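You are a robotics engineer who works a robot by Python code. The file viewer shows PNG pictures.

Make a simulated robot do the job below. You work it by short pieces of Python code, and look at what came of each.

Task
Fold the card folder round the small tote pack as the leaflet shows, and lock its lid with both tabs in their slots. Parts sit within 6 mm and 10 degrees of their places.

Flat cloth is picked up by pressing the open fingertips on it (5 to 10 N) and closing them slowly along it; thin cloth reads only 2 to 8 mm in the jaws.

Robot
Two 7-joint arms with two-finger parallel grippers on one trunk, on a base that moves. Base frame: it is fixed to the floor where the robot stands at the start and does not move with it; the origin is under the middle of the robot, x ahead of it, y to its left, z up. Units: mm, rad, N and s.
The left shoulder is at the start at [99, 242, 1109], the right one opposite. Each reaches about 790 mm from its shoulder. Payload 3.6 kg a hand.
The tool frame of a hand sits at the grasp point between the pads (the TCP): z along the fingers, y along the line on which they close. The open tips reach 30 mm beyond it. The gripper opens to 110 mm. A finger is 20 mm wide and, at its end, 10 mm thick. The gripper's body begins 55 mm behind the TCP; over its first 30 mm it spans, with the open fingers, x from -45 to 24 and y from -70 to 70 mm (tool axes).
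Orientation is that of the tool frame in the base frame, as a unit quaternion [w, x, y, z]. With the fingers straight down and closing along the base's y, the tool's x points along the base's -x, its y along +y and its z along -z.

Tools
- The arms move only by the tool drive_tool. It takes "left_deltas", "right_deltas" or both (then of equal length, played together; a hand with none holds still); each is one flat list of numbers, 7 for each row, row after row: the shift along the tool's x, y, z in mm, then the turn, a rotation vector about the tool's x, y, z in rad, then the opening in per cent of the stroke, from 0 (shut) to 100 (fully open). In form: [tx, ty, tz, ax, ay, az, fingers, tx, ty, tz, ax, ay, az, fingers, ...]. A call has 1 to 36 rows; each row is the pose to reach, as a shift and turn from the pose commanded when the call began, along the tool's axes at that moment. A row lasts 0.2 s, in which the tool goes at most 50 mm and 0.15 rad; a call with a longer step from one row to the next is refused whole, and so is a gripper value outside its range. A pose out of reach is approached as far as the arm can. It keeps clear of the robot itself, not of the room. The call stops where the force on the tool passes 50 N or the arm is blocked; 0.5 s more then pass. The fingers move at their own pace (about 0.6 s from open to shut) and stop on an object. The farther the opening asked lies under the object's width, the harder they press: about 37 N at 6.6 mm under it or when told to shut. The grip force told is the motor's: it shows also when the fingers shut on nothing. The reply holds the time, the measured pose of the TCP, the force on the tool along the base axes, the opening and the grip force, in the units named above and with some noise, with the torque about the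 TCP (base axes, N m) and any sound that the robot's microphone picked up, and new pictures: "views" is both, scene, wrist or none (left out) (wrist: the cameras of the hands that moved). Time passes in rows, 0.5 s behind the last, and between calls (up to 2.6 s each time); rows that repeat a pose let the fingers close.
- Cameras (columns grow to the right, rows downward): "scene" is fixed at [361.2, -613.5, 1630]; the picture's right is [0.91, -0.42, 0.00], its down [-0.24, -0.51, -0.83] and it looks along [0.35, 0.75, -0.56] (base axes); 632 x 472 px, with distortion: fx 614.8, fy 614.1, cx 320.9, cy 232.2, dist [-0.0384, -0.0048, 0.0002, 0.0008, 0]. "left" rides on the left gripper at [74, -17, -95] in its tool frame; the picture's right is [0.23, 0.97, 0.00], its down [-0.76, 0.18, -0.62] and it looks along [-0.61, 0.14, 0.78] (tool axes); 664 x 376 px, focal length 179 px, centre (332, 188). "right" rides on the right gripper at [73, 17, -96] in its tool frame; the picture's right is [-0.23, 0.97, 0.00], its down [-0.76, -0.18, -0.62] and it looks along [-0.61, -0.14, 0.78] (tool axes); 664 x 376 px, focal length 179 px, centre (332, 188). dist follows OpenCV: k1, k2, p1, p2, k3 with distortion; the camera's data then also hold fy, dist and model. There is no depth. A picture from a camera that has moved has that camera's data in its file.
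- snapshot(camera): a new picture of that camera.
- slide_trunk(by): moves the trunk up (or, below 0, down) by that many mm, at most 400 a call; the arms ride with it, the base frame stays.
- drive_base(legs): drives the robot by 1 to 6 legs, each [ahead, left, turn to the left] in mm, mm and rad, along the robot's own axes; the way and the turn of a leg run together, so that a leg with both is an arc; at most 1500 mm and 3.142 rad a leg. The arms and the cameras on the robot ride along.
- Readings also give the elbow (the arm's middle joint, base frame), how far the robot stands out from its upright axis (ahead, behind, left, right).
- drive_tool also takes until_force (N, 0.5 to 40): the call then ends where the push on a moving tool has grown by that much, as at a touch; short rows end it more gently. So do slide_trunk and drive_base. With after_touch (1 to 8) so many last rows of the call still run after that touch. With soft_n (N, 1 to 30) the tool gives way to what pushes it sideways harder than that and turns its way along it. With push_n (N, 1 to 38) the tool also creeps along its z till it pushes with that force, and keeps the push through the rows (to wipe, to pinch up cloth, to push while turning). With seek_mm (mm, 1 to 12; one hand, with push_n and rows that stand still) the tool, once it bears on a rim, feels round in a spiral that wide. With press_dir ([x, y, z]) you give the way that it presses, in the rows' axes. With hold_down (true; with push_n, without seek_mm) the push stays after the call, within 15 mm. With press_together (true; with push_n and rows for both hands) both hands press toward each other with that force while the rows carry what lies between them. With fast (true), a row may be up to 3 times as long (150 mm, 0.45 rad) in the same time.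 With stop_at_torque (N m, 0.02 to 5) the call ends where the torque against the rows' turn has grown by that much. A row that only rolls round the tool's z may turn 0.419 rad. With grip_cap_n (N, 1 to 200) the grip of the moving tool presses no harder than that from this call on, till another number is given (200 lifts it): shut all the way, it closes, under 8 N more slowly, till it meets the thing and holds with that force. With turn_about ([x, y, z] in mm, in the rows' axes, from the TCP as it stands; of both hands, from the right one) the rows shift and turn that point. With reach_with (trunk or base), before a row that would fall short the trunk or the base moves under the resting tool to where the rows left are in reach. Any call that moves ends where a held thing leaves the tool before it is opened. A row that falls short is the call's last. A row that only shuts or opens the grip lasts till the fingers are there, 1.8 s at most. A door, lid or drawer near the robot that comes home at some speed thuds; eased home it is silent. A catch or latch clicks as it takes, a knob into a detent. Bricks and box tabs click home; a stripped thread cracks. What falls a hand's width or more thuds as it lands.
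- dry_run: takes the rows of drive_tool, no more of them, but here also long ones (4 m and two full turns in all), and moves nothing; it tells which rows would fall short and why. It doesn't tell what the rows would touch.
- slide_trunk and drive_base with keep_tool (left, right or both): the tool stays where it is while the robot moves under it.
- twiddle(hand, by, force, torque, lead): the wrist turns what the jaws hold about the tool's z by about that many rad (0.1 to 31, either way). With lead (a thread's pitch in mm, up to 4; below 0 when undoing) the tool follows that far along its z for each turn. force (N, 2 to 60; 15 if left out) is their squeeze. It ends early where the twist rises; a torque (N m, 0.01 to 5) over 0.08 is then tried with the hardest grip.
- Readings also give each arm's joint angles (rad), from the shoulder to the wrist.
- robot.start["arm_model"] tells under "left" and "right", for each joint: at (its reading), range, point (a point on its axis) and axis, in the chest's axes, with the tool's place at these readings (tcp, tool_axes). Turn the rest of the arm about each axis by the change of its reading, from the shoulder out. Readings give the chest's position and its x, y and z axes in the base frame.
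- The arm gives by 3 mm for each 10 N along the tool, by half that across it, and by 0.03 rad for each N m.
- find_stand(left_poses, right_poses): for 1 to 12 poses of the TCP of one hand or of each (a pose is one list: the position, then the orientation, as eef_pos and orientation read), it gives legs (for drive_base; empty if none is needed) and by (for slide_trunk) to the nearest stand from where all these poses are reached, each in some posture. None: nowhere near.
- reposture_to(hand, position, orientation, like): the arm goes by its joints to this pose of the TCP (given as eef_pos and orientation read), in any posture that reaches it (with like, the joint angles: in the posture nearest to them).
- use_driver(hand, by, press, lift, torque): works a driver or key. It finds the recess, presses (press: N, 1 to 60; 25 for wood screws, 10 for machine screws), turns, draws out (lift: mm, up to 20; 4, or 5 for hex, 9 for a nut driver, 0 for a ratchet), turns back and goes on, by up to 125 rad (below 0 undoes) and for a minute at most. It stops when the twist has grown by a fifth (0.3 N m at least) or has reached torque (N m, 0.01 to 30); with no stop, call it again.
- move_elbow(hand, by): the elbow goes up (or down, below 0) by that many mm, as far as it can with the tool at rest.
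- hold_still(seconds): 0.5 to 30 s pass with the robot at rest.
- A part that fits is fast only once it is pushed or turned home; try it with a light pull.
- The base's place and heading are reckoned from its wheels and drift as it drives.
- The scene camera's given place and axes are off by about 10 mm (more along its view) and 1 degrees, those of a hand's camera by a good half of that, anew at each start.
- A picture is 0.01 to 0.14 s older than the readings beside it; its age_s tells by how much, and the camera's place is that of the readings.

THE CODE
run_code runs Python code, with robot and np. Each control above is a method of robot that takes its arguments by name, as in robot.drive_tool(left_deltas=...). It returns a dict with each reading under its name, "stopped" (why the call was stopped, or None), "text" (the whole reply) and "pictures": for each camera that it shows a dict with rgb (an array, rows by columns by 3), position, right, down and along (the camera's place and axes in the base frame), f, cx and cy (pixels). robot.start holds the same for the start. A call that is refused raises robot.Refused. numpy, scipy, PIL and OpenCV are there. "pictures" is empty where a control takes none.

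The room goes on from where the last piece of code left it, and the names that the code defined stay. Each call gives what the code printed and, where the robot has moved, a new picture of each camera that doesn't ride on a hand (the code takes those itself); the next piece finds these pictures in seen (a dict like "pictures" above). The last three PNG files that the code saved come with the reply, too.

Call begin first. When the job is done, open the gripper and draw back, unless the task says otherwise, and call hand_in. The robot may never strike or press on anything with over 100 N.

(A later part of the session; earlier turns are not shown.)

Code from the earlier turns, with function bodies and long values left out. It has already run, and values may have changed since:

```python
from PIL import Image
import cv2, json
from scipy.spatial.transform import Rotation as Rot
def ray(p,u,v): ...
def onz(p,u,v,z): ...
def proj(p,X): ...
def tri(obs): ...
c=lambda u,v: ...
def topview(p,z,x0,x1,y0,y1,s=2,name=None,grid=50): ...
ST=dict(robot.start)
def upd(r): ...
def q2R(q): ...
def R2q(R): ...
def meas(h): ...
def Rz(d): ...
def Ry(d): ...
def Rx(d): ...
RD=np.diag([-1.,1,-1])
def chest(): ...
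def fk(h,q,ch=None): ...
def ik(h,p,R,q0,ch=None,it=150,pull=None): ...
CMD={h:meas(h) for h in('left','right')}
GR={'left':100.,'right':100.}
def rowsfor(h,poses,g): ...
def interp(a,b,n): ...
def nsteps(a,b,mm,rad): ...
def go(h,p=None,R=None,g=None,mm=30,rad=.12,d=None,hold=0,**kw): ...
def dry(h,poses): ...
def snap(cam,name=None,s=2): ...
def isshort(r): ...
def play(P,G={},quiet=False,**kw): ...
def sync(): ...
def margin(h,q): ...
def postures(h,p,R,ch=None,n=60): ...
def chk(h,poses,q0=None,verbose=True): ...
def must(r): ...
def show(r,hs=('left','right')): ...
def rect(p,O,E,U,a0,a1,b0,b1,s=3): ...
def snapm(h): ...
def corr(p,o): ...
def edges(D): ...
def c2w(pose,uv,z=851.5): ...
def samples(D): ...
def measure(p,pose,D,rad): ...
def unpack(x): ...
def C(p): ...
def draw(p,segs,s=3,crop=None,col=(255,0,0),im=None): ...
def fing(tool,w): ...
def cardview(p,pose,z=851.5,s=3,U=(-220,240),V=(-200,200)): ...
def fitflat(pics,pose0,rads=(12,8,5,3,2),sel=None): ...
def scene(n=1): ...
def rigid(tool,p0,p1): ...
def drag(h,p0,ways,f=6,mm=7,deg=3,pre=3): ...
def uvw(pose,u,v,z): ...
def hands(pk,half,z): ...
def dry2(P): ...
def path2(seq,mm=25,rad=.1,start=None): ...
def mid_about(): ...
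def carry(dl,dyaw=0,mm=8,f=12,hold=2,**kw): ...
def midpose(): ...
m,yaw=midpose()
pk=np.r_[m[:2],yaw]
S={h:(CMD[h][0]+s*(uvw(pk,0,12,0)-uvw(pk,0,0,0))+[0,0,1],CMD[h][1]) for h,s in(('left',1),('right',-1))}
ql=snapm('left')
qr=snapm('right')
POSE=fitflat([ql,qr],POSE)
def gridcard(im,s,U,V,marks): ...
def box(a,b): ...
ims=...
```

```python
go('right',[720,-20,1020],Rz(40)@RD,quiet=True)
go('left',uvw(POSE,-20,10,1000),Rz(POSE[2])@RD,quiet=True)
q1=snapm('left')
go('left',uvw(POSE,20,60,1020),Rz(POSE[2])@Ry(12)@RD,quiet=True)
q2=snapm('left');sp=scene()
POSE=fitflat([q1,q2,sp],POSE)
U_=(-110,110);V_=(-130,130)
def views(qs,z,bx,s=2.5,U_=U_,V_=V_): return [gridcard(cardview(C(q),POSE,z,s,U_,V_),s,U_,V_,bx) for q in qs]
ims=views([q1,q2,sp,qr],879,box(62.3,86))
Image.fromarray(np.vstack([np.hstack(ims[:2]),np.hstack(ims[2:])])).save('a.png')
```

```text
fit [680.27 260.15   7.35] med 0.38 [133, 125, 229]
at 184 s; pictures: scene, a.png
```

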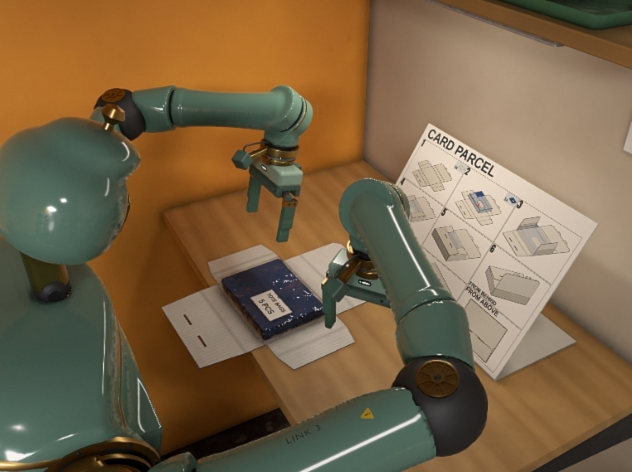

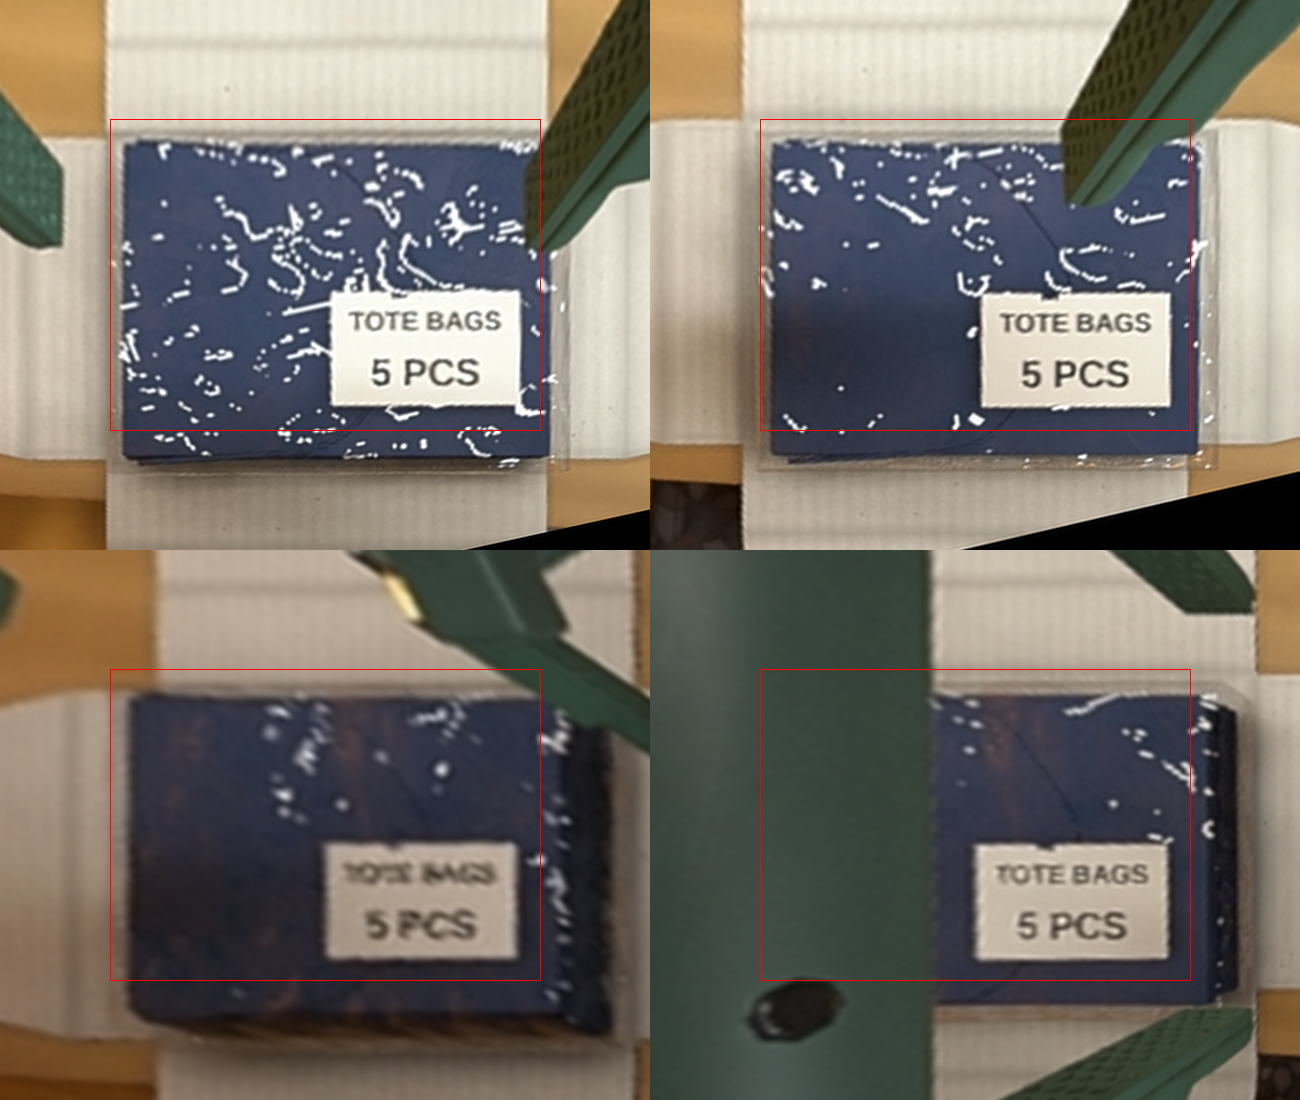

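```python
def touch(h,dz=-14,f=2.5,mm=1.5): 
    r=go(h,d=[0,0,dz],mm=mm,until_force=f,quiet=True);return r
_show=show
def show(r,hs=('left','right')):
    r={k:v for k,v in r.items() if not k.startswith('stopped in')}
    if r.get('stopped'): r['stopped']=r['stopped'][:75]
    _show(r,hs)
Rc=Rz(POSE[2])@RD
go('left',uvw(POSE,-98,-4,960),Rc,g=85,quiet=True)
go('right',uvw(POSE,20,-160,940),Rz(POSE[2]+90)@RD,g=0,quiet=True)
go('right',uvw(POSE,20,-160,889),quiet=True,hold=1);touch('right')
play({'right':[CMD['right']]*4},push_n=6,hold_down=True)
go('left',uvw(POSE,-98,-4,889),quiet=True,hold=1,mm=15)
go('left',uvw(POSE,-80.5,-4,889),mm=1.5,hold=2)
go('left',uvw(POSE,-92,-4,895),quiet=True)
go('left',uvw(POSE,-20,10,1000),g=100,quiet=True)
q1=snapm('left');POSE=fitflat([q1],POSE)
Image.fromarray(np.hstack(views([q1,scene()],879,box(62.3,86)))).save('a.png')
```

```text
t189.5 stop=stopped in row 2 (right hand): the force on the tool changed by as much as 
 right p=[720.4, 104.6, 882.5] F=[0.6, -0.3, 2.9] w=0.1 g=29.0
t190.5 stop=
 right p=[720.3, 104.6, 882.4] F=[0.1, -1.82, 5.34] w=0.1 g=28.8
 !! right_still pressing with: 6
t194.9 stop=
 left p=[599.1, 242.4, 887.0] F=[-0.44, 0.01, 0.22] w=93.6 g=0.1
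 !! right_still pressing with: 6
fit [680.14 261.44   7.61] med 0.12 [121]
at 197 s; pictures: scene, a.png
```

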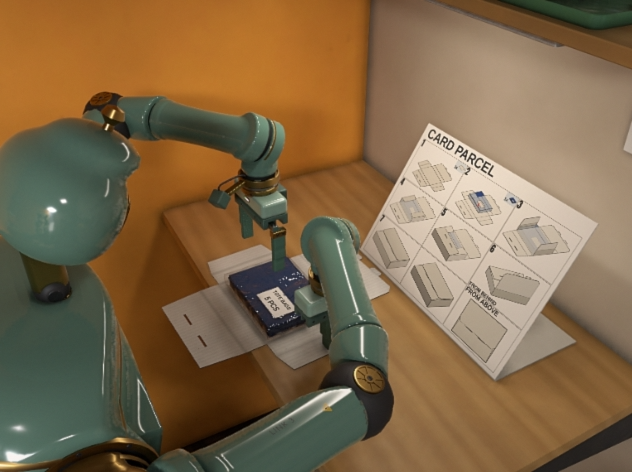

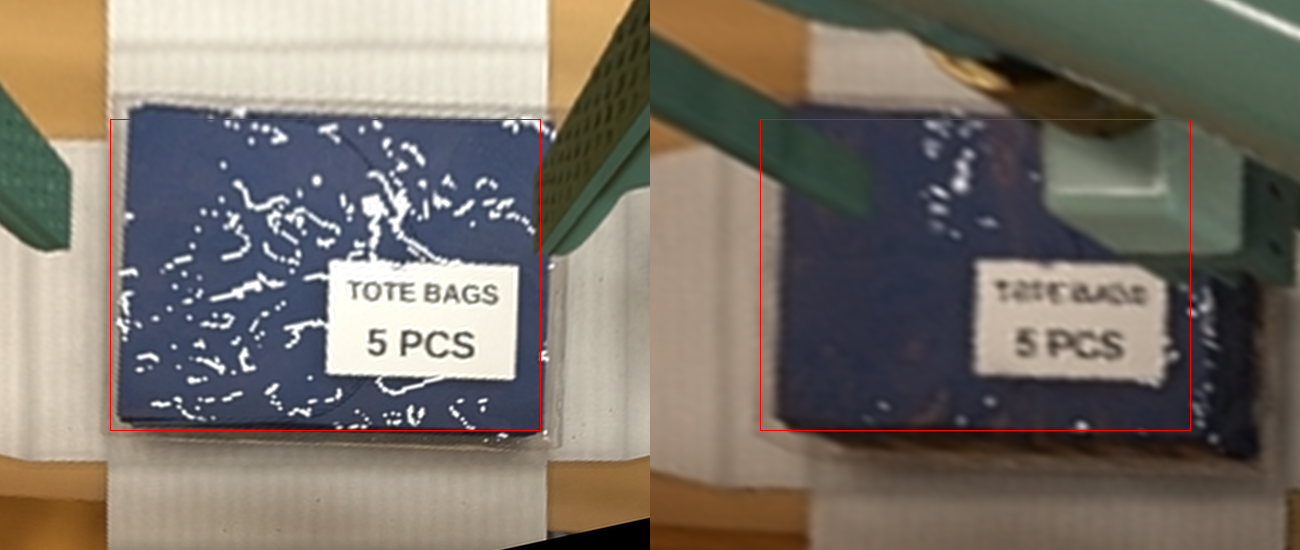

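```python
sync();go('right',d=[0,0,30],quiet=True)
go('left',uvw(POSE,0,160,950),Rz(POSE[2]-90)@RD,g=0,quiet=True)
go('left',uvw(POSE,0,160,889),quiet=True,hold=1);touch('left')
play({'left':[CMD['left']]*4},push_n=6,hold_down=True,quiet=True)
go('right',uvw(POSE,2,-120,915),Rz(POSE[2]+90)@RD,g=80,quiet=True,hold=2)
go('right',uvw(POSE,2,-120,888),quiet=True,hold=1,mm=10)
go('right',uvw(POSE,2,-105,888),mm=1.5,hold=2)
print(Rot.from_matrix(meas('right')[1]@CMD['right'][1].T).as_rotvec()*57.3)
go('right',uvw(POSE,2,-118,890),quiet=True,mm=5)
go('right',uvw(POSE,2,-125,960),quiet=True)
go('right',[720,-20,1020],Rz(40)@RD,g=100,quiet=True)
sync();go('left',d=[0,0,80],quiet=True)
go('left',uvw(POSE,-20,10,1000),Rc,g=100,quiet=True)
q1=snapm('left');sp=scene();POSE=fitflat([q1,sp],POSE)
Image.fromarray(np.hstack(views([q1,sp],879,box(62.3,86)))).save('a.png')
```

```text
t203.9 stop=stopped in row 7 (left hand): the force on the tool changed by as much as w
 left p=[659.7, 424.5, 881.3] F=[-0.8, -0.1, 0.1] w=0.0 g=28.8
t209.7 stop=
 right p=[692.8, 159.8, 883.3] F=[-0.19, -0.3, 0.51] w=87.7 g=0.1
 !! left_still pressing with: 6
[0.08 0.09 0.1 ]
fit [679.84 260.17   7.5 ] med 0.25 [131, 243]
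at 219 s; pictures: scene, a.png
```

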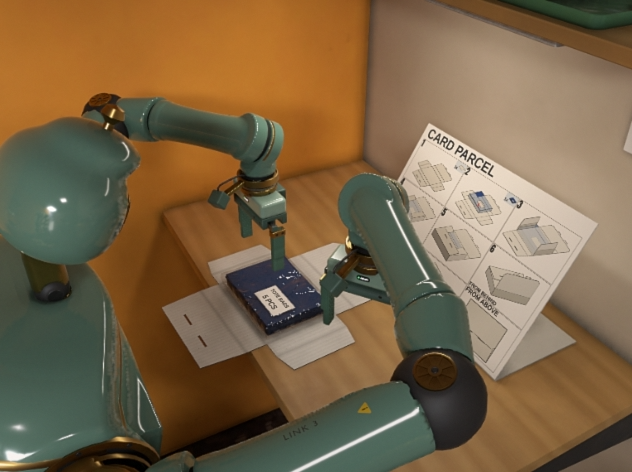

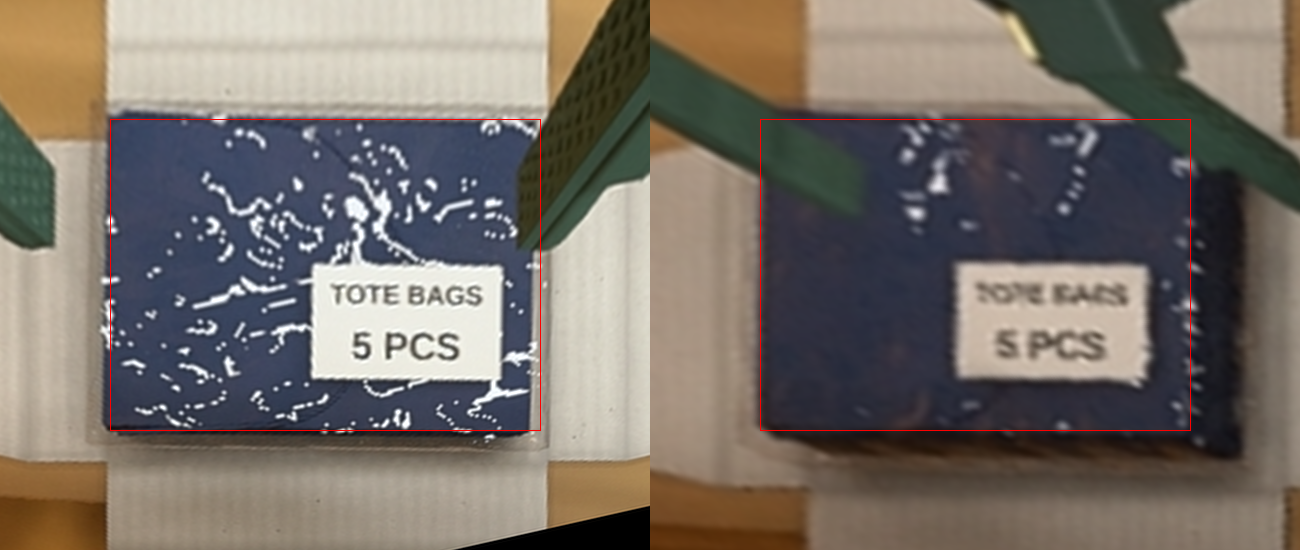

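```python
def settle(hs=('left','right')):
    upd(robot.hold_still(seconds=.5))
    for h in hs: CMD[h]=meas(h)
def frame(z,x):
    z=np.array(z,float);z/=np.linalg.norm(z);x=np.array(x,float);x-=z*(x@z);x/=np.linalg.norm(x)
    return np.c_[x,np.cross(z,x),z]
def axes(pose):
    t=np.radians(pose[2]);return np.array([np.cos(t),np.sin(t),0]),np.array([-np.sin(t),np.cos(t),0]),np.array([0,0,1.])
settle()
U,V,Z=axes(POSE)
TG=np.array([643,70,3.9])
for ang in(0,20,35):
    Rp=frame(np.cos(np.radians(ang))*V+np.sin(np.radians(ang))*U,-U)
    g0=(uvw(POSE,-172,-80,851),Rp);pre=(g0[0]-70*Rp[:,2],Rp);g1=rigid(g0,POSE,TG)
    up=(pre[0]+[0,-30,120],Rp)
    pa=interp(CMD['right'],up,15)+interp(up,pre,4)+interp(pre,g0,3)+interp(g0,g1,8)
    chk('right',pa);dry('right',pa)
print(ST['right_joint angles'])
```

```text
right maxerr 0.1 minmargin 0.19 q [ 0.22  0.8  -0.9   2.29  2.11 -0.56  0.21] elbow [ 361. -470.  868.]
every row is in reach
right maxerr 14.8 minmargin 0.03 q [ 0.14  0.85 -1.06  2.39 -0.54 -0.02  2.41] elbow [ 340. -480.  875.]
right hand would fall short: row 13, 14, 15, 16, 17, 18, 19, 20, 21, 22, 23, 24, 25, 26, 27, 28, 29, 30 (row 13: joint 4 at its end (1 is at the shoulder); short by 15.0 mm and 0.122 rad; the last pose is in reach with the trunk moved by 50.0 mm; with reach_with the robot looks for a place from which the rows are in reach)
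right maxerr 38.0 minmargin 0.03 q [-0.22  0.65 -0.86  2.42 -0.68 -0.12  2.34] elbow [ 246. -442.  858.]
right hand would fall short: row 11, 12, 13, 14, 15, 16, 17, 18, 19, 20, 21, 22, 23, 24, 25, 26, 27, 28, 29, 30 (row 11: joint 4 at its end (1 is at the shoulder); short by 18.0 mm and 0.122 rad; the last pose is in reach with the trunk moved by 100.0 mm; with reach_with the robot looks for a place from which the rows are in reach)
[2.016, 0.25, -1.52, 1.538, 2.48, -2.077, 1.384]
at 219 s; pictures: scene
```

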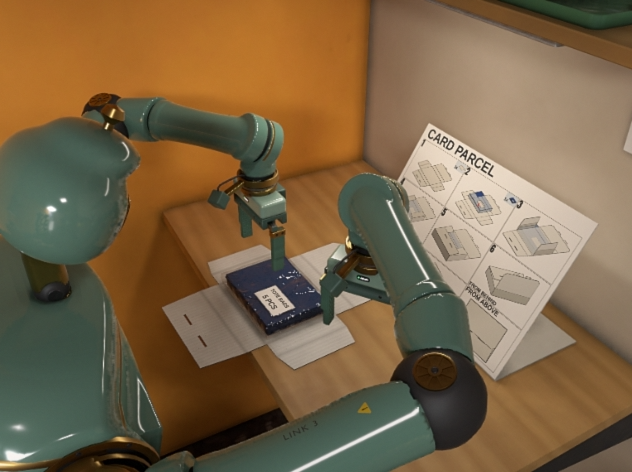

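```python
TX=np.array([np.cos(np.radians(3.8)),np.sin(np.radians(3.8)),0]);TY=np.array([-TX[1],TX[0],0]);TO=np.array([618,-247,850.])
def tab(P):
    P=np.atleast_2d(P)-TO;return np.c_[P@TX,P@TY,P[:,2]]
def dtable(P):
    T=tab(P);lo=np.array([0,0,-30]);hi=np.array([560,915,0])
    d=np.maximum(lo-T,T-hi);return np.linalg.norm(np.maximum(d,0),axis=1)+np.minimum(d.max(1),0)
def handpts(h,p,R,w=110):
    s=17 if h=='right' else -17
    B=[(x,y,z) for x in(-45,24) for y in(-70,0,70) for z in(-55,-85)]+[(x,s+y,z) for x in(55,95) for y in(-18,18) for z in(-75,-115)]
    return p+np.array(B,float)@R.T
def chk(h,poses,q0=None,verbose=True):
    q=np.array(ST[h+'_joint angles']) if q0 is None else np.array(q0);w=[]
    for p_,R_ in poses:
        q,e=ik(h,p_,R_,q);P=fk(h,q)[2]
        S=np.vstack([np.linspace(P[3],P[5],8),np.linspace(P[5],p_-110*R_[:,2],3)])
        H=handpts(h,p_,R_)
        w.append((e,margin(h,q).min(),dtable(S).min()-50,dtable(H).min(),915-max(tab(S)[:,1].max()+60,tab(H)[:,1].max())))
    w=np.array(w)
    if verbose: print(h,'err',w[:,0].max().round(1),'margin',w[:,1].min().round(2),'clear arm/hand/wall',w[:,2:].min(0).round(),'q',q,'elbow',fk(h,q)[2][3].round())
    return q
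Rp=frame(V,-U)
g0=(uvw(POSE,-172,-80,851),Rp);pre=(g0[0]-60*V,Rp);g1=rigid(g0,POSE,TG);up=(pre[0]+[0,-30,130],Rp)
pa=interp(CMD['right'],up,16)+interp(up,pre,6)
chk('right',pa+interp(pre,g0,3)+interp(g0,g1,8))
go('left',[650,380,1060],quiet=True)
play({'right':pa[:16]},{'right':40});print(ST['right_elbow'],ST['right_joint angles'])
```

```text
right err 0.0 margin 0.18 clear arm/hand/wall [  5.  17. 554.] q [ 0.23  0.81 -0.91  2.29  2.12 -0.55  0.2 ] elbow [ 363. -471.  869.]
t224.2 stop=
 right p=[526.8, 66.7, 980.5] F=[0.3, 0.0, -0.4] w=43.9 g=0.2
[497.8, -377.8, 864.2] [0.763, 0.503, -1.011, 2.335, 1.489, -0.627, 1.285]
at 224 s; pictures: scene
```

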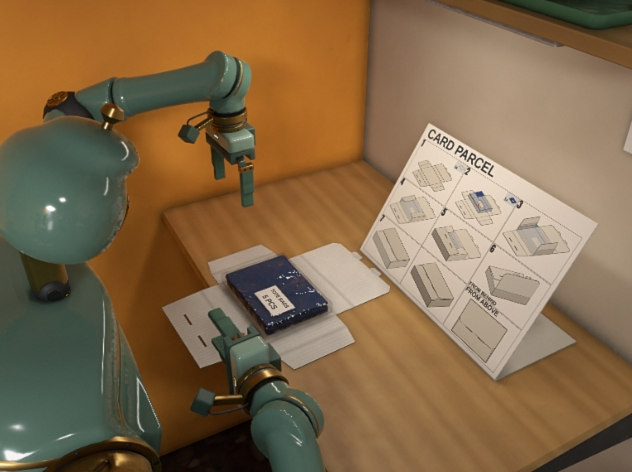

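```python
Rp=frame(V+0.13*U,-U)
g0=(uvw(POSE,-172,-80,851),Rp);pre=(g0[0]-60*Rp[:,2],Rp);g1=rigid(g0,POSE,TG)
pa=interp(CMD['right'],pre,14)
chk('right',pa+interp(pre,g0,3)+interp(g0,g1,8));dry('right',pa+interp(pre,g0,3)+interp(g0,g1,8))
play({'right':pa},until_force=5);print(ST['right_elbow'],ST['right_joint angles'])
q=snapm('right');Image.fromarray(q['rgb']).rotate(180).resize((1328,752)).save('a.png')
```

```text
right err 0.3 margin 0.18 clear arm/hand/wall [ 28.  27. 554.] q [ 0.19  0.83 -0.95  2.33  2.03 -0.35  0.12] elbow [ 351. -476.  875.]
right hand would fall short: row 21, 22, 23, 24, 25 (row 21: the arm would meet the robot's body; short by 19.0 mm and 0.0 rad; another posture of the arm reaches the last pose; with reach_with the robot looks for a place from which the rows are in reach)
t229.9 stop=
 right p=[519.1, 96.1, 850.9] F=[-0.4, 0.1, 0.5] w=43.9 g=0.2
[428.3, -366.3, 825.2] [0.508, 0.447, -1.14, 2.07, 1.525, -0.375, 0.7]
at 230 s; pictures: scene, a.png
```

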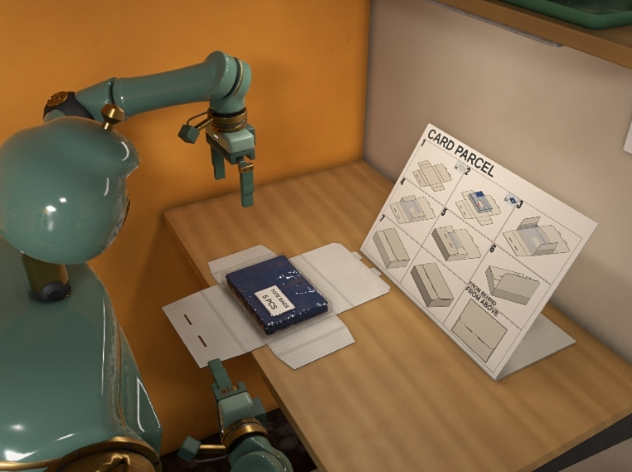

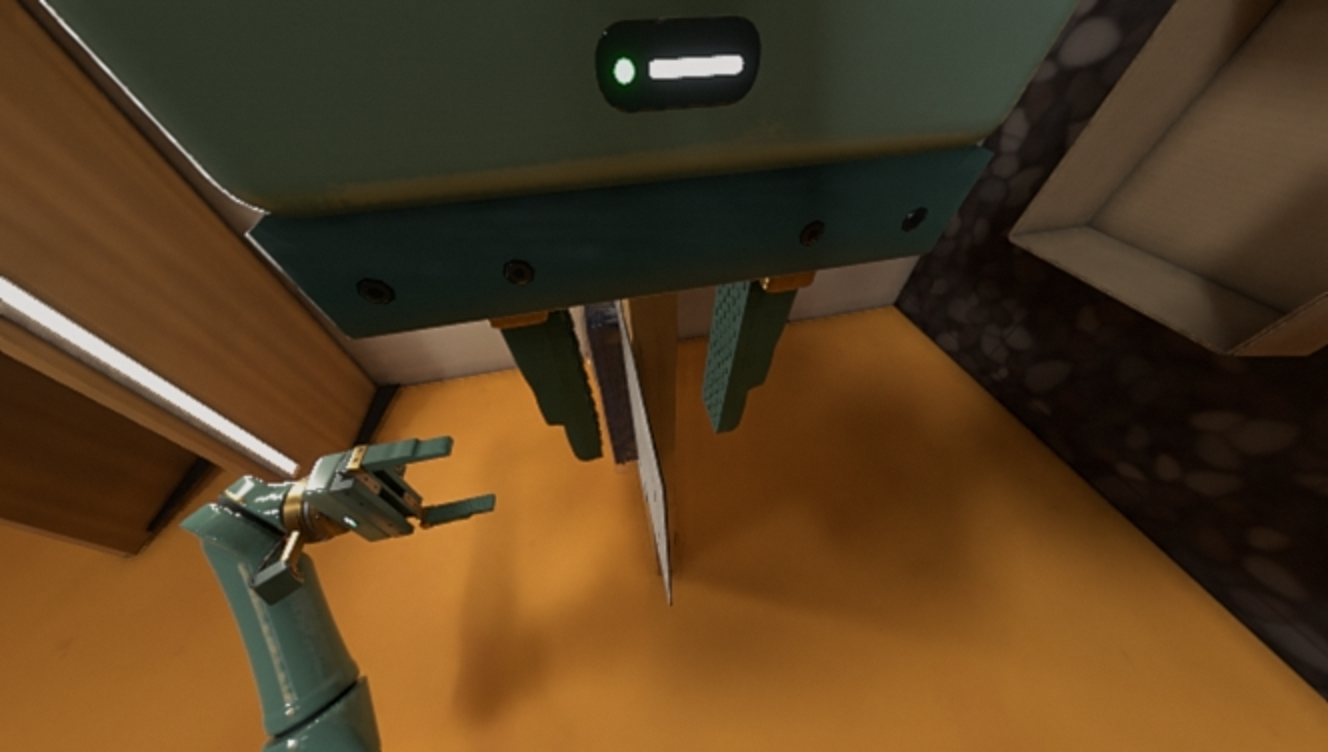

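```python
r=must(robot.drive_base(legs=[[-55,0,0]]));print(r['robot x, y, heading'])
pa=interp(CMD['right'],pre,4)+interp(pre,g0,6)
chk('right',pa+interp(g0,g1,8));dry('right',pa+interp(g0,g1,8))
```

```text
t231.6 stop=
 left p=[593.2, 375.9, 1066.4] F=[0.4, -0.4, 0.9] w=110.2 g=0.1
 right p=[463.4, 92.1, 851.6] F=[-0.1, 0.1, -0.2] w=43.9 g=0.1
[152.2, -32.7, 0.071]
right err 0.2 margin 0.3 clear arm/hand/wall [ 28.  30. 554.] q [ 0.29  0.75 -0.87  2.21  2.08 -0.48  0.25] elbow [ 321. -462.  862.]
every row is in reach
at 232 s; pictures: scene
```

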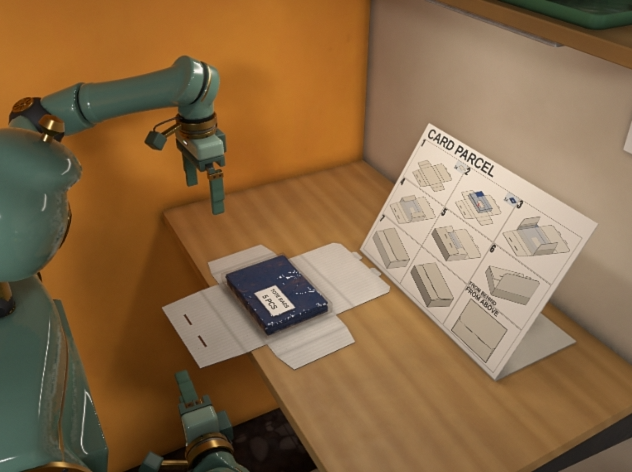

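```python
play({'right':pa},quiet=True);settle();go('right',g0[0],g0[1],quiet=True,hold=1)
play({'right':[CMD['right']]*6},{'right':0},grip_cap_n=15)
mid=rigid(g0,POSE,[650,240,4.5])
play({'right':interp(g0,mid,7)+interp(mid,g1,18)+[g1]*2})
sp=scene();POSE=fitflat([sp],TG);print(tab(np.r_[POSE[:2],850]))
```

```text
t238.3 stop=
 right p=[519.6, 159.9, 850.1] F=[-0.19, 0.0, 0.89] w=1.9 g=14.8
t243.8 stop=
 right p=[479.5, -20.2, 850.5] F=[-0.34, 0.13, 1.1] w=1.9 g=15.4
fit [644.3   71.62   4.05] med 0.17 [286]
[[ 47.36 316.18   0.  ]]
at 244 s; pictures: scene
```

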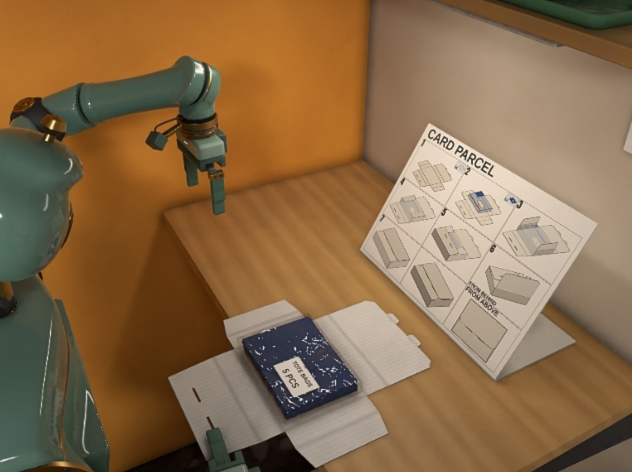

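```python
U,V,Z=axes(POSE)
go('right',d=-10*U,mm=3,quiet=True)
play({'right':[CMD['right']]*3},{'right':35},quiet=True)
go('right',d=-70*CMD['right'][1][:,2],quiet=True)
go('right',d=[0,0,140],quiet=True)
pa=interp(CMD['right'],(np.array([620,-190,1020.]),Rz(30)@RD),18);chk('right',pa)
play({'right':pa},{'right':100},grip_cap_n=200);print(ST['right_joint angles'],ST['right_elbow'])
go('left',uvw(POSE,-20,100,1000),Rz(POSE[2])@RD,quiet=True)
q1=snapm('left');q2=snapm('right');sp=scene();POSE=fitflat([q1,q2],POSE-[10,0,0]);fitflat([sp],POSE)
Image.fromarray(np.hstack(views([q1,q2],851,box(73.8,99)+[((-35,-200),(-35,200))],s=2,U_=(-130,130),V_=(-200,200)))).save('a.png')
```

```text
t248.1 stop=
 right p=[467.6, -90.0, 941.9] F=[-0.3, 0.2, 0.2] w=39.0 g=0.1
 !! right hand out of reach, approached as far as the arm can: row 4 (row 4: joint 4 at its end (1 is at the shoulder); short by 19.0 mm and 0.0 rad)
Traceback (most recent call last):
  File "code47", line 6, in <module>
    go('right',d=[0,0,140],quiet=True)
    ~~^^^^^^^^^^^^^^^^^^^^^^^^^^^^^^^^
  File "code5", line 75, in go
    return play({h:interp(a,b,nsteps(a,b,mm,rad))+[b]*hold},{} if g is None else {h:g},**kw)
  File "code8", line 28, in play
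    if short: raise RuntimeError('short')
              ^^^^^^^^^^^^^^^^^^^^^^^^^^^
RuntimeError: short
at 248 s; pictures: scene
```

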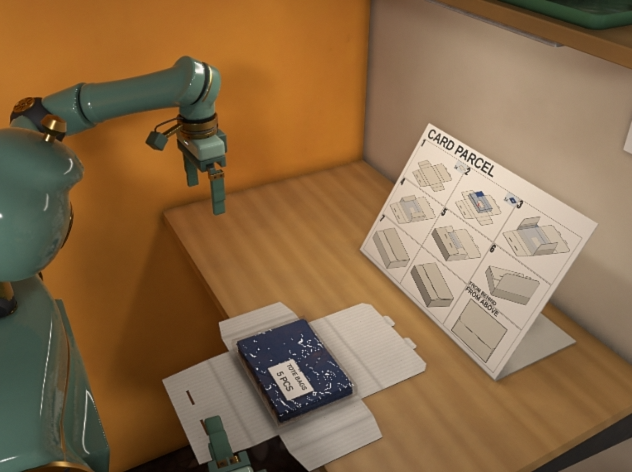

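```python
settle()
a=CMD['right'];m_=(a[0]+[60,0,45],a[1])
pa=interp(a,m_,4)+interp(m_,(np.array([620,-170,1000.]),Rz(30)@RD),18);chk('right',pa);dry('right',pa)
play({'right':pa},{'right':[35]*12+[100]},grip_cap_n=200);print(ST['right_joint angles'],ST['right_elbow'])
go('left',uvw(POSE,-20,100,1000),Rz(POSE[2])@RD,quiet=True)
q1=snapm('left');q2=snapm('right');sp=scene();POSE=fitflat([q1,q2],POSE-[10,0,0]);fitflat([sp],POSE)
Image.fromarray(np.hstack(views([q1,q2],851,box(73.8,99)+[((-35,-200),(-35,200))],s=1.7,U_=(-130,130),V_=(-200,200)))).save('a.png')
```

```text
right err 0.4 margin 0.03 clear arm/hand/wall [115.  79. 756.] q [ 1.92  0.75 -1.43  2.01  2.5  -2.16  1.59] elbow [ 532. -441. 1137.]
every row is in reach
t253.7 stop=
 right p=[617.9, -170.0, 1000.0] F=[0.2, 0.1, -0.3] w=109.7 g=0.1
[1.923, 0.754, -1.424, 2.032, 2.501, -2.155, 1.595] [534.9, -442.3, 1140.4]
fit [634.53  68.49   3.63] med 0.46 [119, 190]
fit [633.86  69.21   3.82] med 0.25 [205]
at 257 s; pictures: scene, a.png
```

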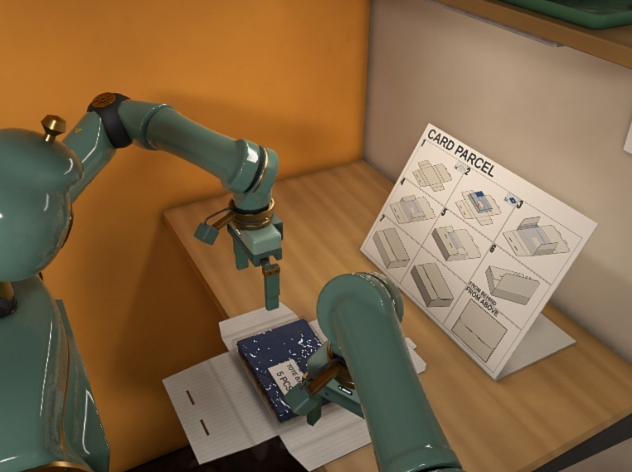

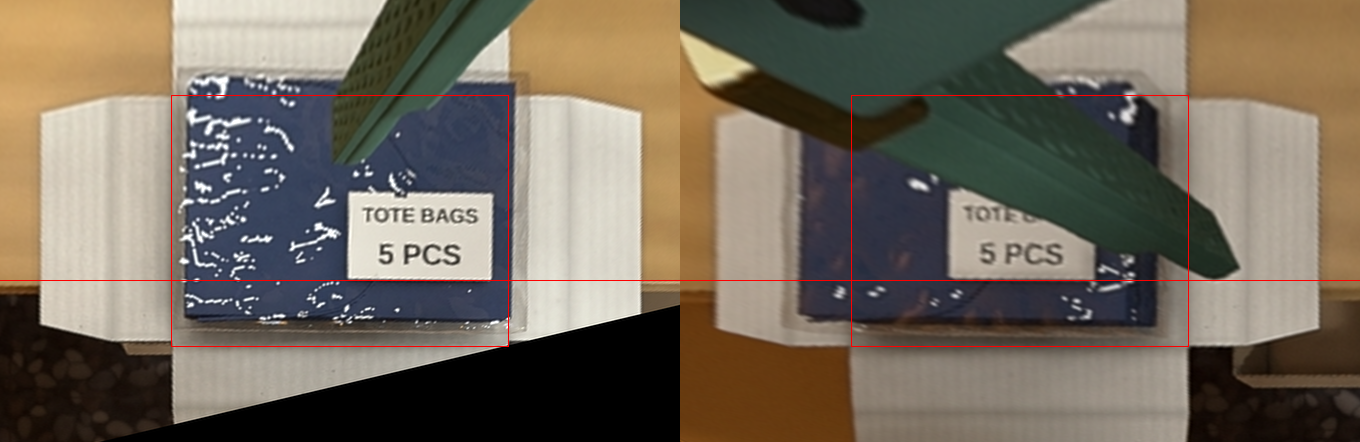

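```python
U,V,Z=axes(POSE)
def W(u,v,z): return uvw(POSE,u,v,850+z)
def tip(c,R,off=(-10,0,30)): return (np.array(c)-R@np.array(off,float),R)
def tool(az,pitch):  # az: heading in the card's frame, pitch: below horizontal
    return Rz(POSE[2]+az)@Ry(-(90-pitch))@RD
def seg(ps,mm=25,rad=.12):
    out=[]
    for a,b in zip(ps[:-1],ps[1:]): out+=interp(a,b,nsteps(a,b,mm,rad))
    return out
RLf=tool(-45,35)
pa=seg([CMD['left'],tip(W(-80,230,90),RLf),tip(W(-80,205,-18),RLf)])
def arc(s,th,r=62,u=-55,dn=0): 
    t=np.radians(th);return W(u,s*(99+r*np.cos(t)+dn*np.sin(t)),1+r*np.sin(t)-dn*np.cos(t))
pb=[tip(W(-55,161,-18),RLf)]+[tip(arc(1,th,dn=1),RLf) for th in range(0,101,10)]
chk('left',pa+pb);dry('left',pa+pb)
```

```text
left err 25.6 margin 0.03 clear arm/hand/wall [65. 30. 56.] q [ 2.35  1.3  -2.54  2.48  0.69 -0.39  1.  ] elbow [ 314.  517. 1135.]
left hand would fall short: row 23, 24, 25, 26, 27, 28 (row 23: joint 4 at its end (1 is at the shoulder); short by 10.0 mm and 0.0 rad; the last pose is in reach with the trunk moved by 50.0 mm; with reach_with the robot looks for a place from which the rows are in reach)
at 257 s; pictures: scene
```

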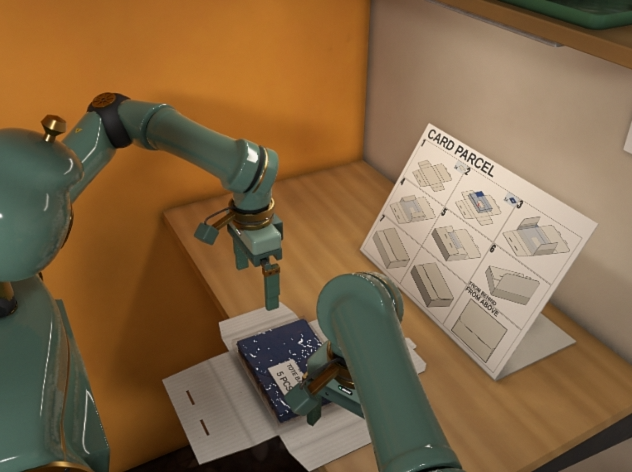

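```python
def flappath(s,az=60):
    Rf=tool(-s*az,35)
    A=[tip(W(-75,s*230,90),Rf),tip(W(-70,s*205,-18),Rf),tip(W(-55,s*161,-18),Rf)]
    B=[tip(arc(s,th,dn=1,u=np.interp(th,[20,70],[-55,-15])),Rf) for th in range(0,101,5)]
    return A,B
A,B=flappath(1)
pa=seg([CMD['left']]+A)
chk('left',pa+B);dry('left',[pa[i] for i in range(0,len(pa),2)]+B[::2])
```

```text
left err 0.3 margin 0.12 clear arm/hand/wall [44.  3. 56.] q [ 1.91  1.33 -1.97  2.31  1.63 -0.44 -0.05] elbow [ 321.  517. 1103.]
every row is in reach
at 257 s; pictures: scene
```

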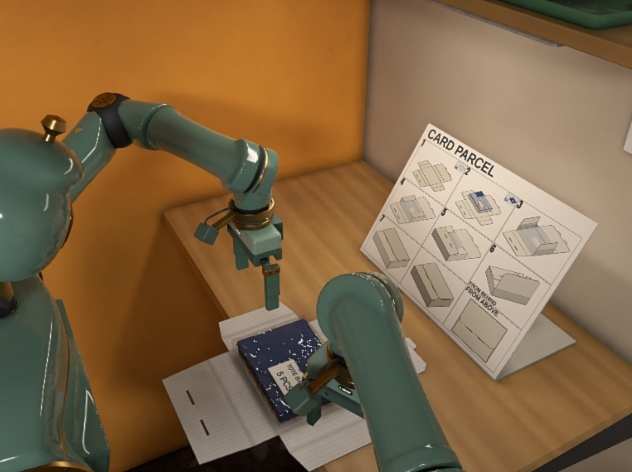

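```python
def flappath(s,az=57,pitch=40):
    Rf=tool(-s*az,pitch)
    A=[tip(W(-75,s*230,90),Rf),tip(W(-72,s*205,-19),Rf),tip(W(-56,s*162,-19),Rf)]
    B=[tip(arc(s,th,dn=1,u=np.interp(th,[20,70],[-56,-15])),Rf) for th in range(0,101,5)]
    return A,B
A,B=flappath(1)
chk('left',seg([CMD['left']]+A)+B)
go('left',*A[0],g=0,quiet=True)
def holdpack(h,u,v,f=8,R=None):
    if R is None: R=tool(90 if h=='right' else -90,90)
    go(h,W(u,v,110),R,g=0,quiet=True,hold=1);settle([h])
    go(h,W(u,v,72),quiet=True,hold=1);touch(h,-20)
    play({h:[CMD[h]]*4},push_n=f,hold_down=True)
holdpack('right',20,-40)
settle(['left'])
play({'left':seg([CMD['left'],A[1]],mm=8)},until_force=4,quiet=True)
play({'left':seg([CMD['left'],A[2]],mm=4)},until_force=4)
q=snapm('left');Image.fromarray(q['rgb']).rotate(180).resize((1328,752)).save('a.png')
```

```text
left err 0.2 margin 0.11 clear arm/hand/wall [52. 12. 56.] q [ 1.83  1.31 -1.83  2.34  1.51 -0.61  0.24] elbow [ 327.  515. 1099.]
t265.7 stop=stopped in row 10 (right hand): the force on the tool changed by as much as
 right p=[656.3, 28.9, 909.7] F=[0.8, 0.3, 2.1] w=0.0 g=27.3
t266.7 stop=
 right p=[656.0, 28.9, 909.6] F=[1.76, -0.56, 6.21] w=0.0 g=27.0
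 !! right_still pressing with: 8
t275.9 stop=
 left p=[548.7, 250.7, 844.8] F=[0.5, -1.1, 0.0] w=0.0 g=28.9
 !! right_still pressing with: 8
at 276 s; pictures: scene, a.png
```

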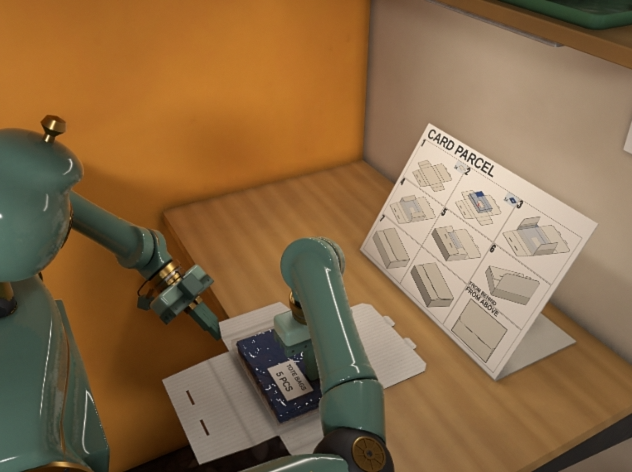

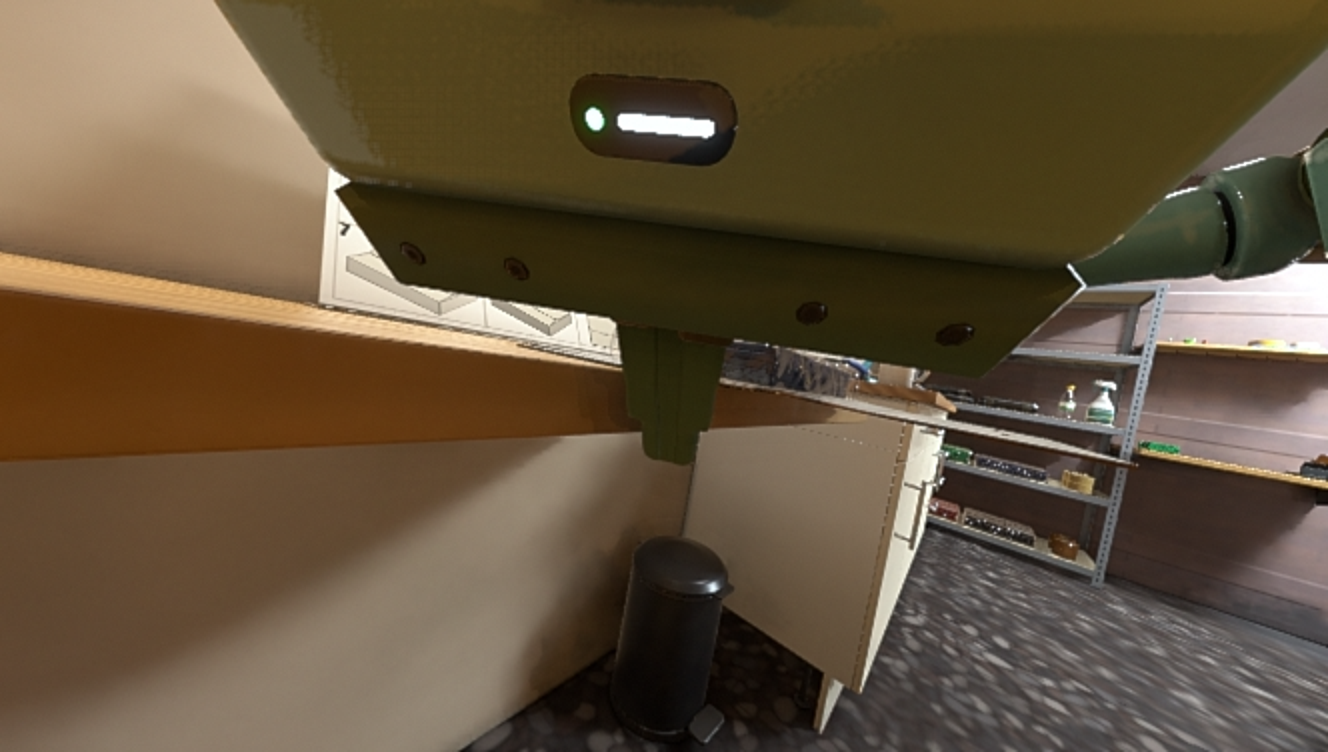

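```python
play({'left':seg([CMD['left'],B[0]],mm=4)+B[1:11]+[B[10]]*3},until_force=6)
def zoom(p,center,half=170,s=4,name=None):
    q=C(p);u,v=proj(q,np.array(center,float))[0];im=Image.fromarray(p['rgb']).crop((int(u-half),int(v-half*.75),int(u+half),int(v+half*.75)))
    im=im.resize((int(im.width*s),int(im.height*s)),Image.LANCZOS)
    if p['h']!='scene': im=im.rotate(180)
    if name: im.save(name)
    return np.array(im)
zoom(scene(),W(0,60,20),120,4,'a.png');
```

```text
t280.6 stop=
 left p=[576.6, 230.0, 911.4] F=[-0.46, 0.65, -0.38] w=0.0 g=28.4
 !! right_still pressing with: 8
at 281 s; pictures: scene, a.png
```

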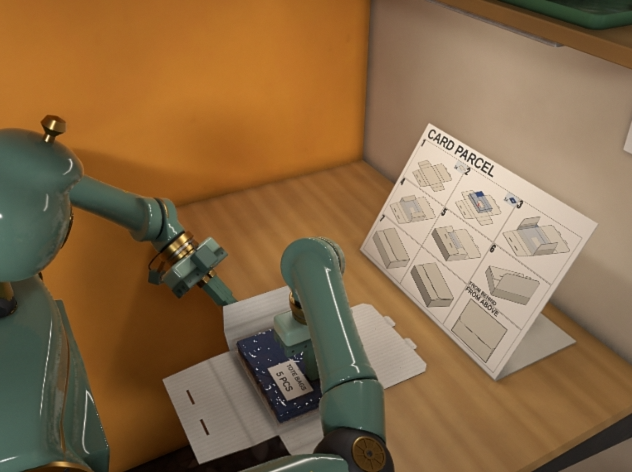

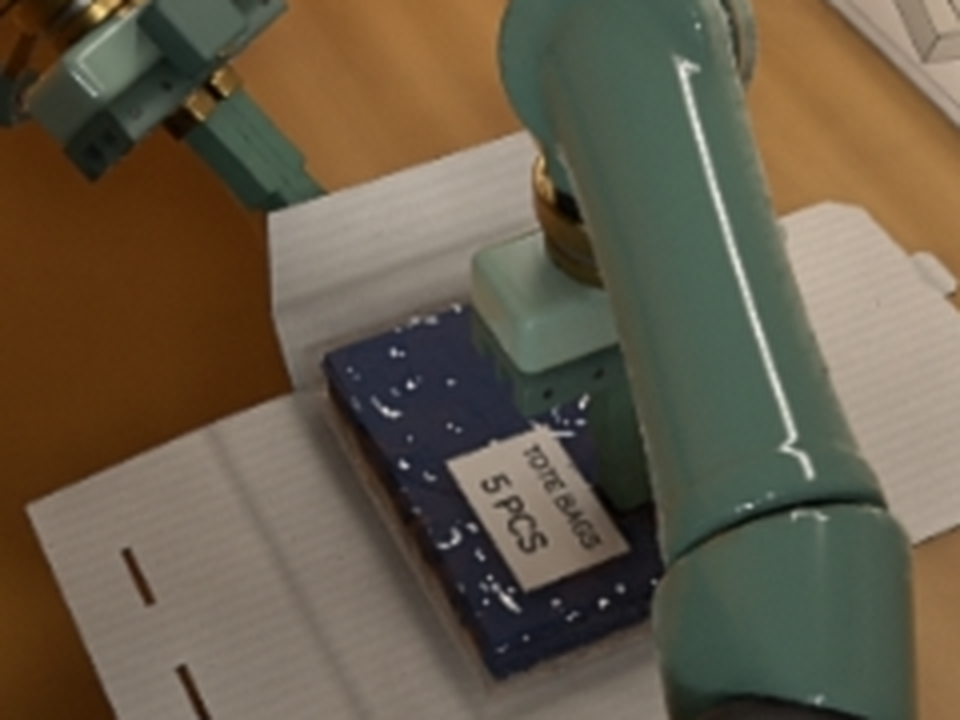

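```python
def model(pose,an):
    # an: dict of crease angles (deg): L1 L2 R1 R2 S1 S2 D1 D2 T1 T2
    U,V,Z=axes(pose);O=np.r_[pose[:2],851.];g=lambda k:np.radians(an.get(k,0));P={}
    a,b=73.8,99
    P['base']=[O+s*a*U+t*b*V for s,t in((1,1),(1,-1),(-1,-1),(-1,1))]
    def dirn(e,t): return e*np.cos(t)+Z*np.sin(t)
    for k,s in(('L',1),('R',-1)):
        h0=O+s*b*V;d1=dirn(s*V,g(k+'1'));h1=h0+36.3*d1;d2=dirn(s*V,g(k+'1')+g(k+'2'));h2=h1+41*d2
        P[k+'1']=[h0+72.3*U,h1+72.3*U,h1-72.3*U,h0-72.3*U];P[k+'2']=[h1+72.3*U,h2+62.3*U,h2-62.3*U,h1-72.3*U]
    h0=O-a*U;h1=h0+38.5*dirn(-U,g('S1'));d2=dirn(-U,g('S1')+g('S2'));h2=h1+81.8*d2
    P['S1']=[h0+b*V,h1+b*V,h1-b*V,h0-b*V];P['S2']=[h1+b*V,h2+91*V,h2-91*V,h1-b*V]
    for k,s in(('slot1',1),('slot2',-1)): P[k]=[h1+(52.8+x)*d2+(s*32.9+y)*V for x,y in((-2.1,-16.2),(2.1,-16.2),(2.1,16.2),(-2.1,16.2))]
    h0=O+a*U;h1=h0+40.5*dirn(U,g('D1'));d2=dirn(U,g('D1')+g('D2'));h2=h1+96.1*d2
    P['D1']=[h0+b*V,h1+b*V,h1-b*V,h0-b*V];P['D2']=[h1+b*V,h2-12.2*d2+b*V,h2+86.8*V,h2-86.8*V,h2-12.2*d2-b*V,h1-b*V]
    for k,s in(('T1',1),('T2',-1)):
        d3=dirn(U,g('D1')+g('D2')+g(k));P[k]=[h2+x*d3+(s*32.9+y)*V for x,y in((0,14.9),(5.4,14.9),(10.8,11.4),(10.8,-11.4),(5.4,-14.9),(0,-14.9))]
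    return {k:np.array(v) for k,v in P.items()}
def over(p,an,center=None,half=130,s=4,pose=None,keys=None):
    q=C(p);M=model(POSE if pose is None else pose,an)
    S=[(v[i],v[(i+1)%len(v)]) for k,v in M.items() if keys is None or k in keys for i in range(len(v))]
    im=draw(q,S,s)
    if center is not None:
        u,v=proj(q,np.array(center,float))[0];im=np.array(Image.fromarray(im).crop((int((u-half)*s),int((v-half*.75)*s),int((u+half)*s),int((v+half*.75)*s))))
    return im if p['h']=='scene' else im[::-1,::-1]
def save(name,*ims,cols=2):
    h=max(i.shape[0] for i in ims);w=max(i.shape[1] for i in ims);cols=min(cols,len(ims));rows=-(-len(ims)//cols)
    out=np.zeros((rows*h,cols*w,3),np.uint8)
    for k,i in enumerate(ims): out[k//cols*h:k//cols*h+i.shape[0],k%cols*w:k%cols*w+i.shape[1]]=i
    Image.fromarray(out).save(name)
play({'left':B[11:]+[B[-1]]*4},until_force=6)
s1=scene()
go('left',d=55*V+15*Z,mm=8,quiet=True,hold=3)
s2=scene()
save('a.png',over(s1,dict(L1=98,L2=5),W(0,90,30),80),over(s2,dict(L1=70),W(0,90,30),80))
```

```text
t284.0 stop=
 left p=[594.8, 182.3, 924.7] F=[0.53, 3.23, -1.13] w=0.0 g=28.9
 !! right_still pressing with: 8
at 286 s; pictures: scene, a.png
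```

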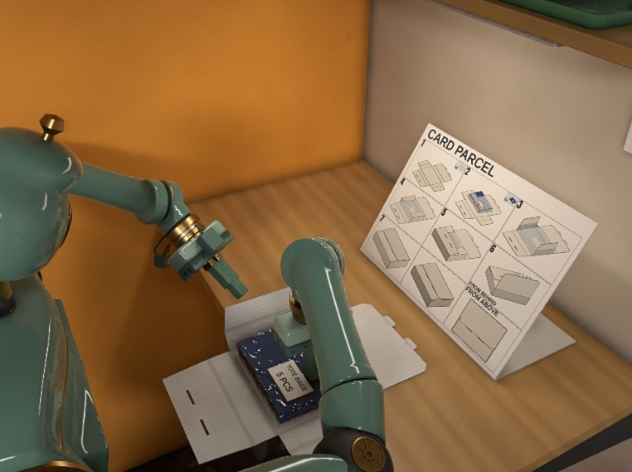

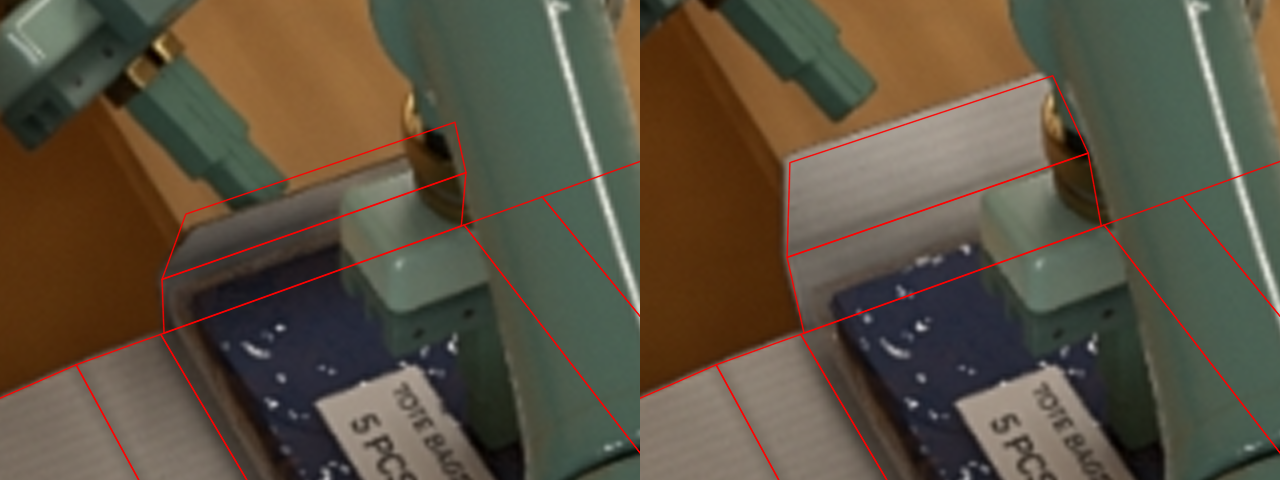

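```python
CMD['right']=meas('right');go('right',d=[0,0,70],quiet=True)
A,B=flappath(-1)
pa=seg([CMD['right'],(W(0,-170,140),tool(60,60)),A[0]])
chk('right',pa+seg(A)+B)
play({'right':pa},quiet=True)
go('left',W(-20,150,150),tool(-70,70),quiet=True)
holdpack('left',20,35)
settle(['right'])
play({'right':seg([CMD['right'],A[1]],mm=8)},until_force=4,quiet=True)
play({'right':seg([CMD['right'],A[2]],mm=4)},until_force=4)
print(ST['right_elbow'],ST['right_joint angles'])
```

```text
right err 21.9 margin 0.03 clear arm/hand/wall [ 53.  13. 609.] q [ 0.83  0.55 -0.72  2.35  1.31 -1.61  0.71] elbow [ 459. -403.  888.]
t290.3 stop=
 right p=[583.7, -168.8, 957.4] F=[0.4, 0.3, 0.1] w=0.0 g=27.7
 !! right hand out of reach, approached as far as the arm can: row 12 (row 12: joint 4 at its end (1 is at the shoulder); short by 10.0 mm and 0.035 rad)
Traceback (most recent call last):
  File "code54", line 6, in <module>
    play({'right':pa},quiet=True)
    ~~~~^^^^^^^^^^^^^^^^^^^^^^^^^
  File "code8", line 28, in play
    if short: raise RuntimeError('short')
              ^^^^^^^^^^^^^^^^^^^^^^^^^^^
RuntimeError: short
at 290 s; pictures: scene
```

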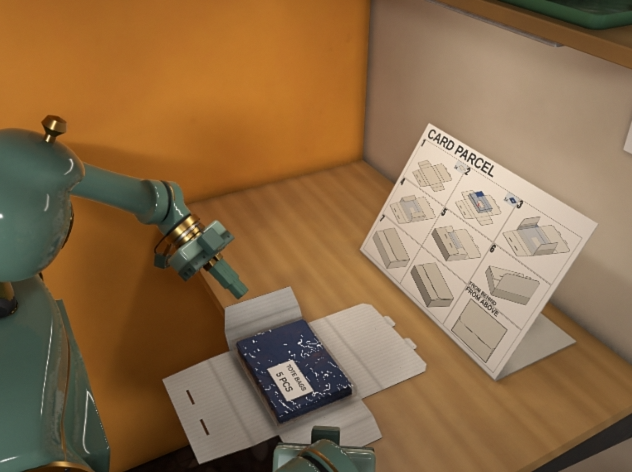

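```python
r=must(robot.slide_trunk(by=70));print(r['chest position'],r['chest axes'])
A,B=flappath(-1)
pa=seg([CMD['right'],A[0]])
chk('right',pa+seg(A)+B);dry('right',pa+seg(A)+B[::2])
```

```text
t291.7 stop=
 left p=[593.7, 234.4, 1009.5] F=[-0.1, -0.4, 0.2] w=0.0 g=28.4
 right p=[581.9, -170.5, 1027.1] F=[-0.7, 0.3, -0.1] w=0.0 g=27.4
[215.6, -30.7, 1175.4] [[0.9848, 0.0701, -0.1588], [-0.071, 0.9975, 0.0], [0.1584, 0.0112, 0.9873]]
right err 0.1 margin 0.06 clear arm/hand/wall [ 53.  13. 688.] q [ 0.8   0.67 -0.96  2.19  1.1  -1.21  0.56] elbow [ 432. -433.  974.]
every row is in reach
at 292 s; pictures: scene
```

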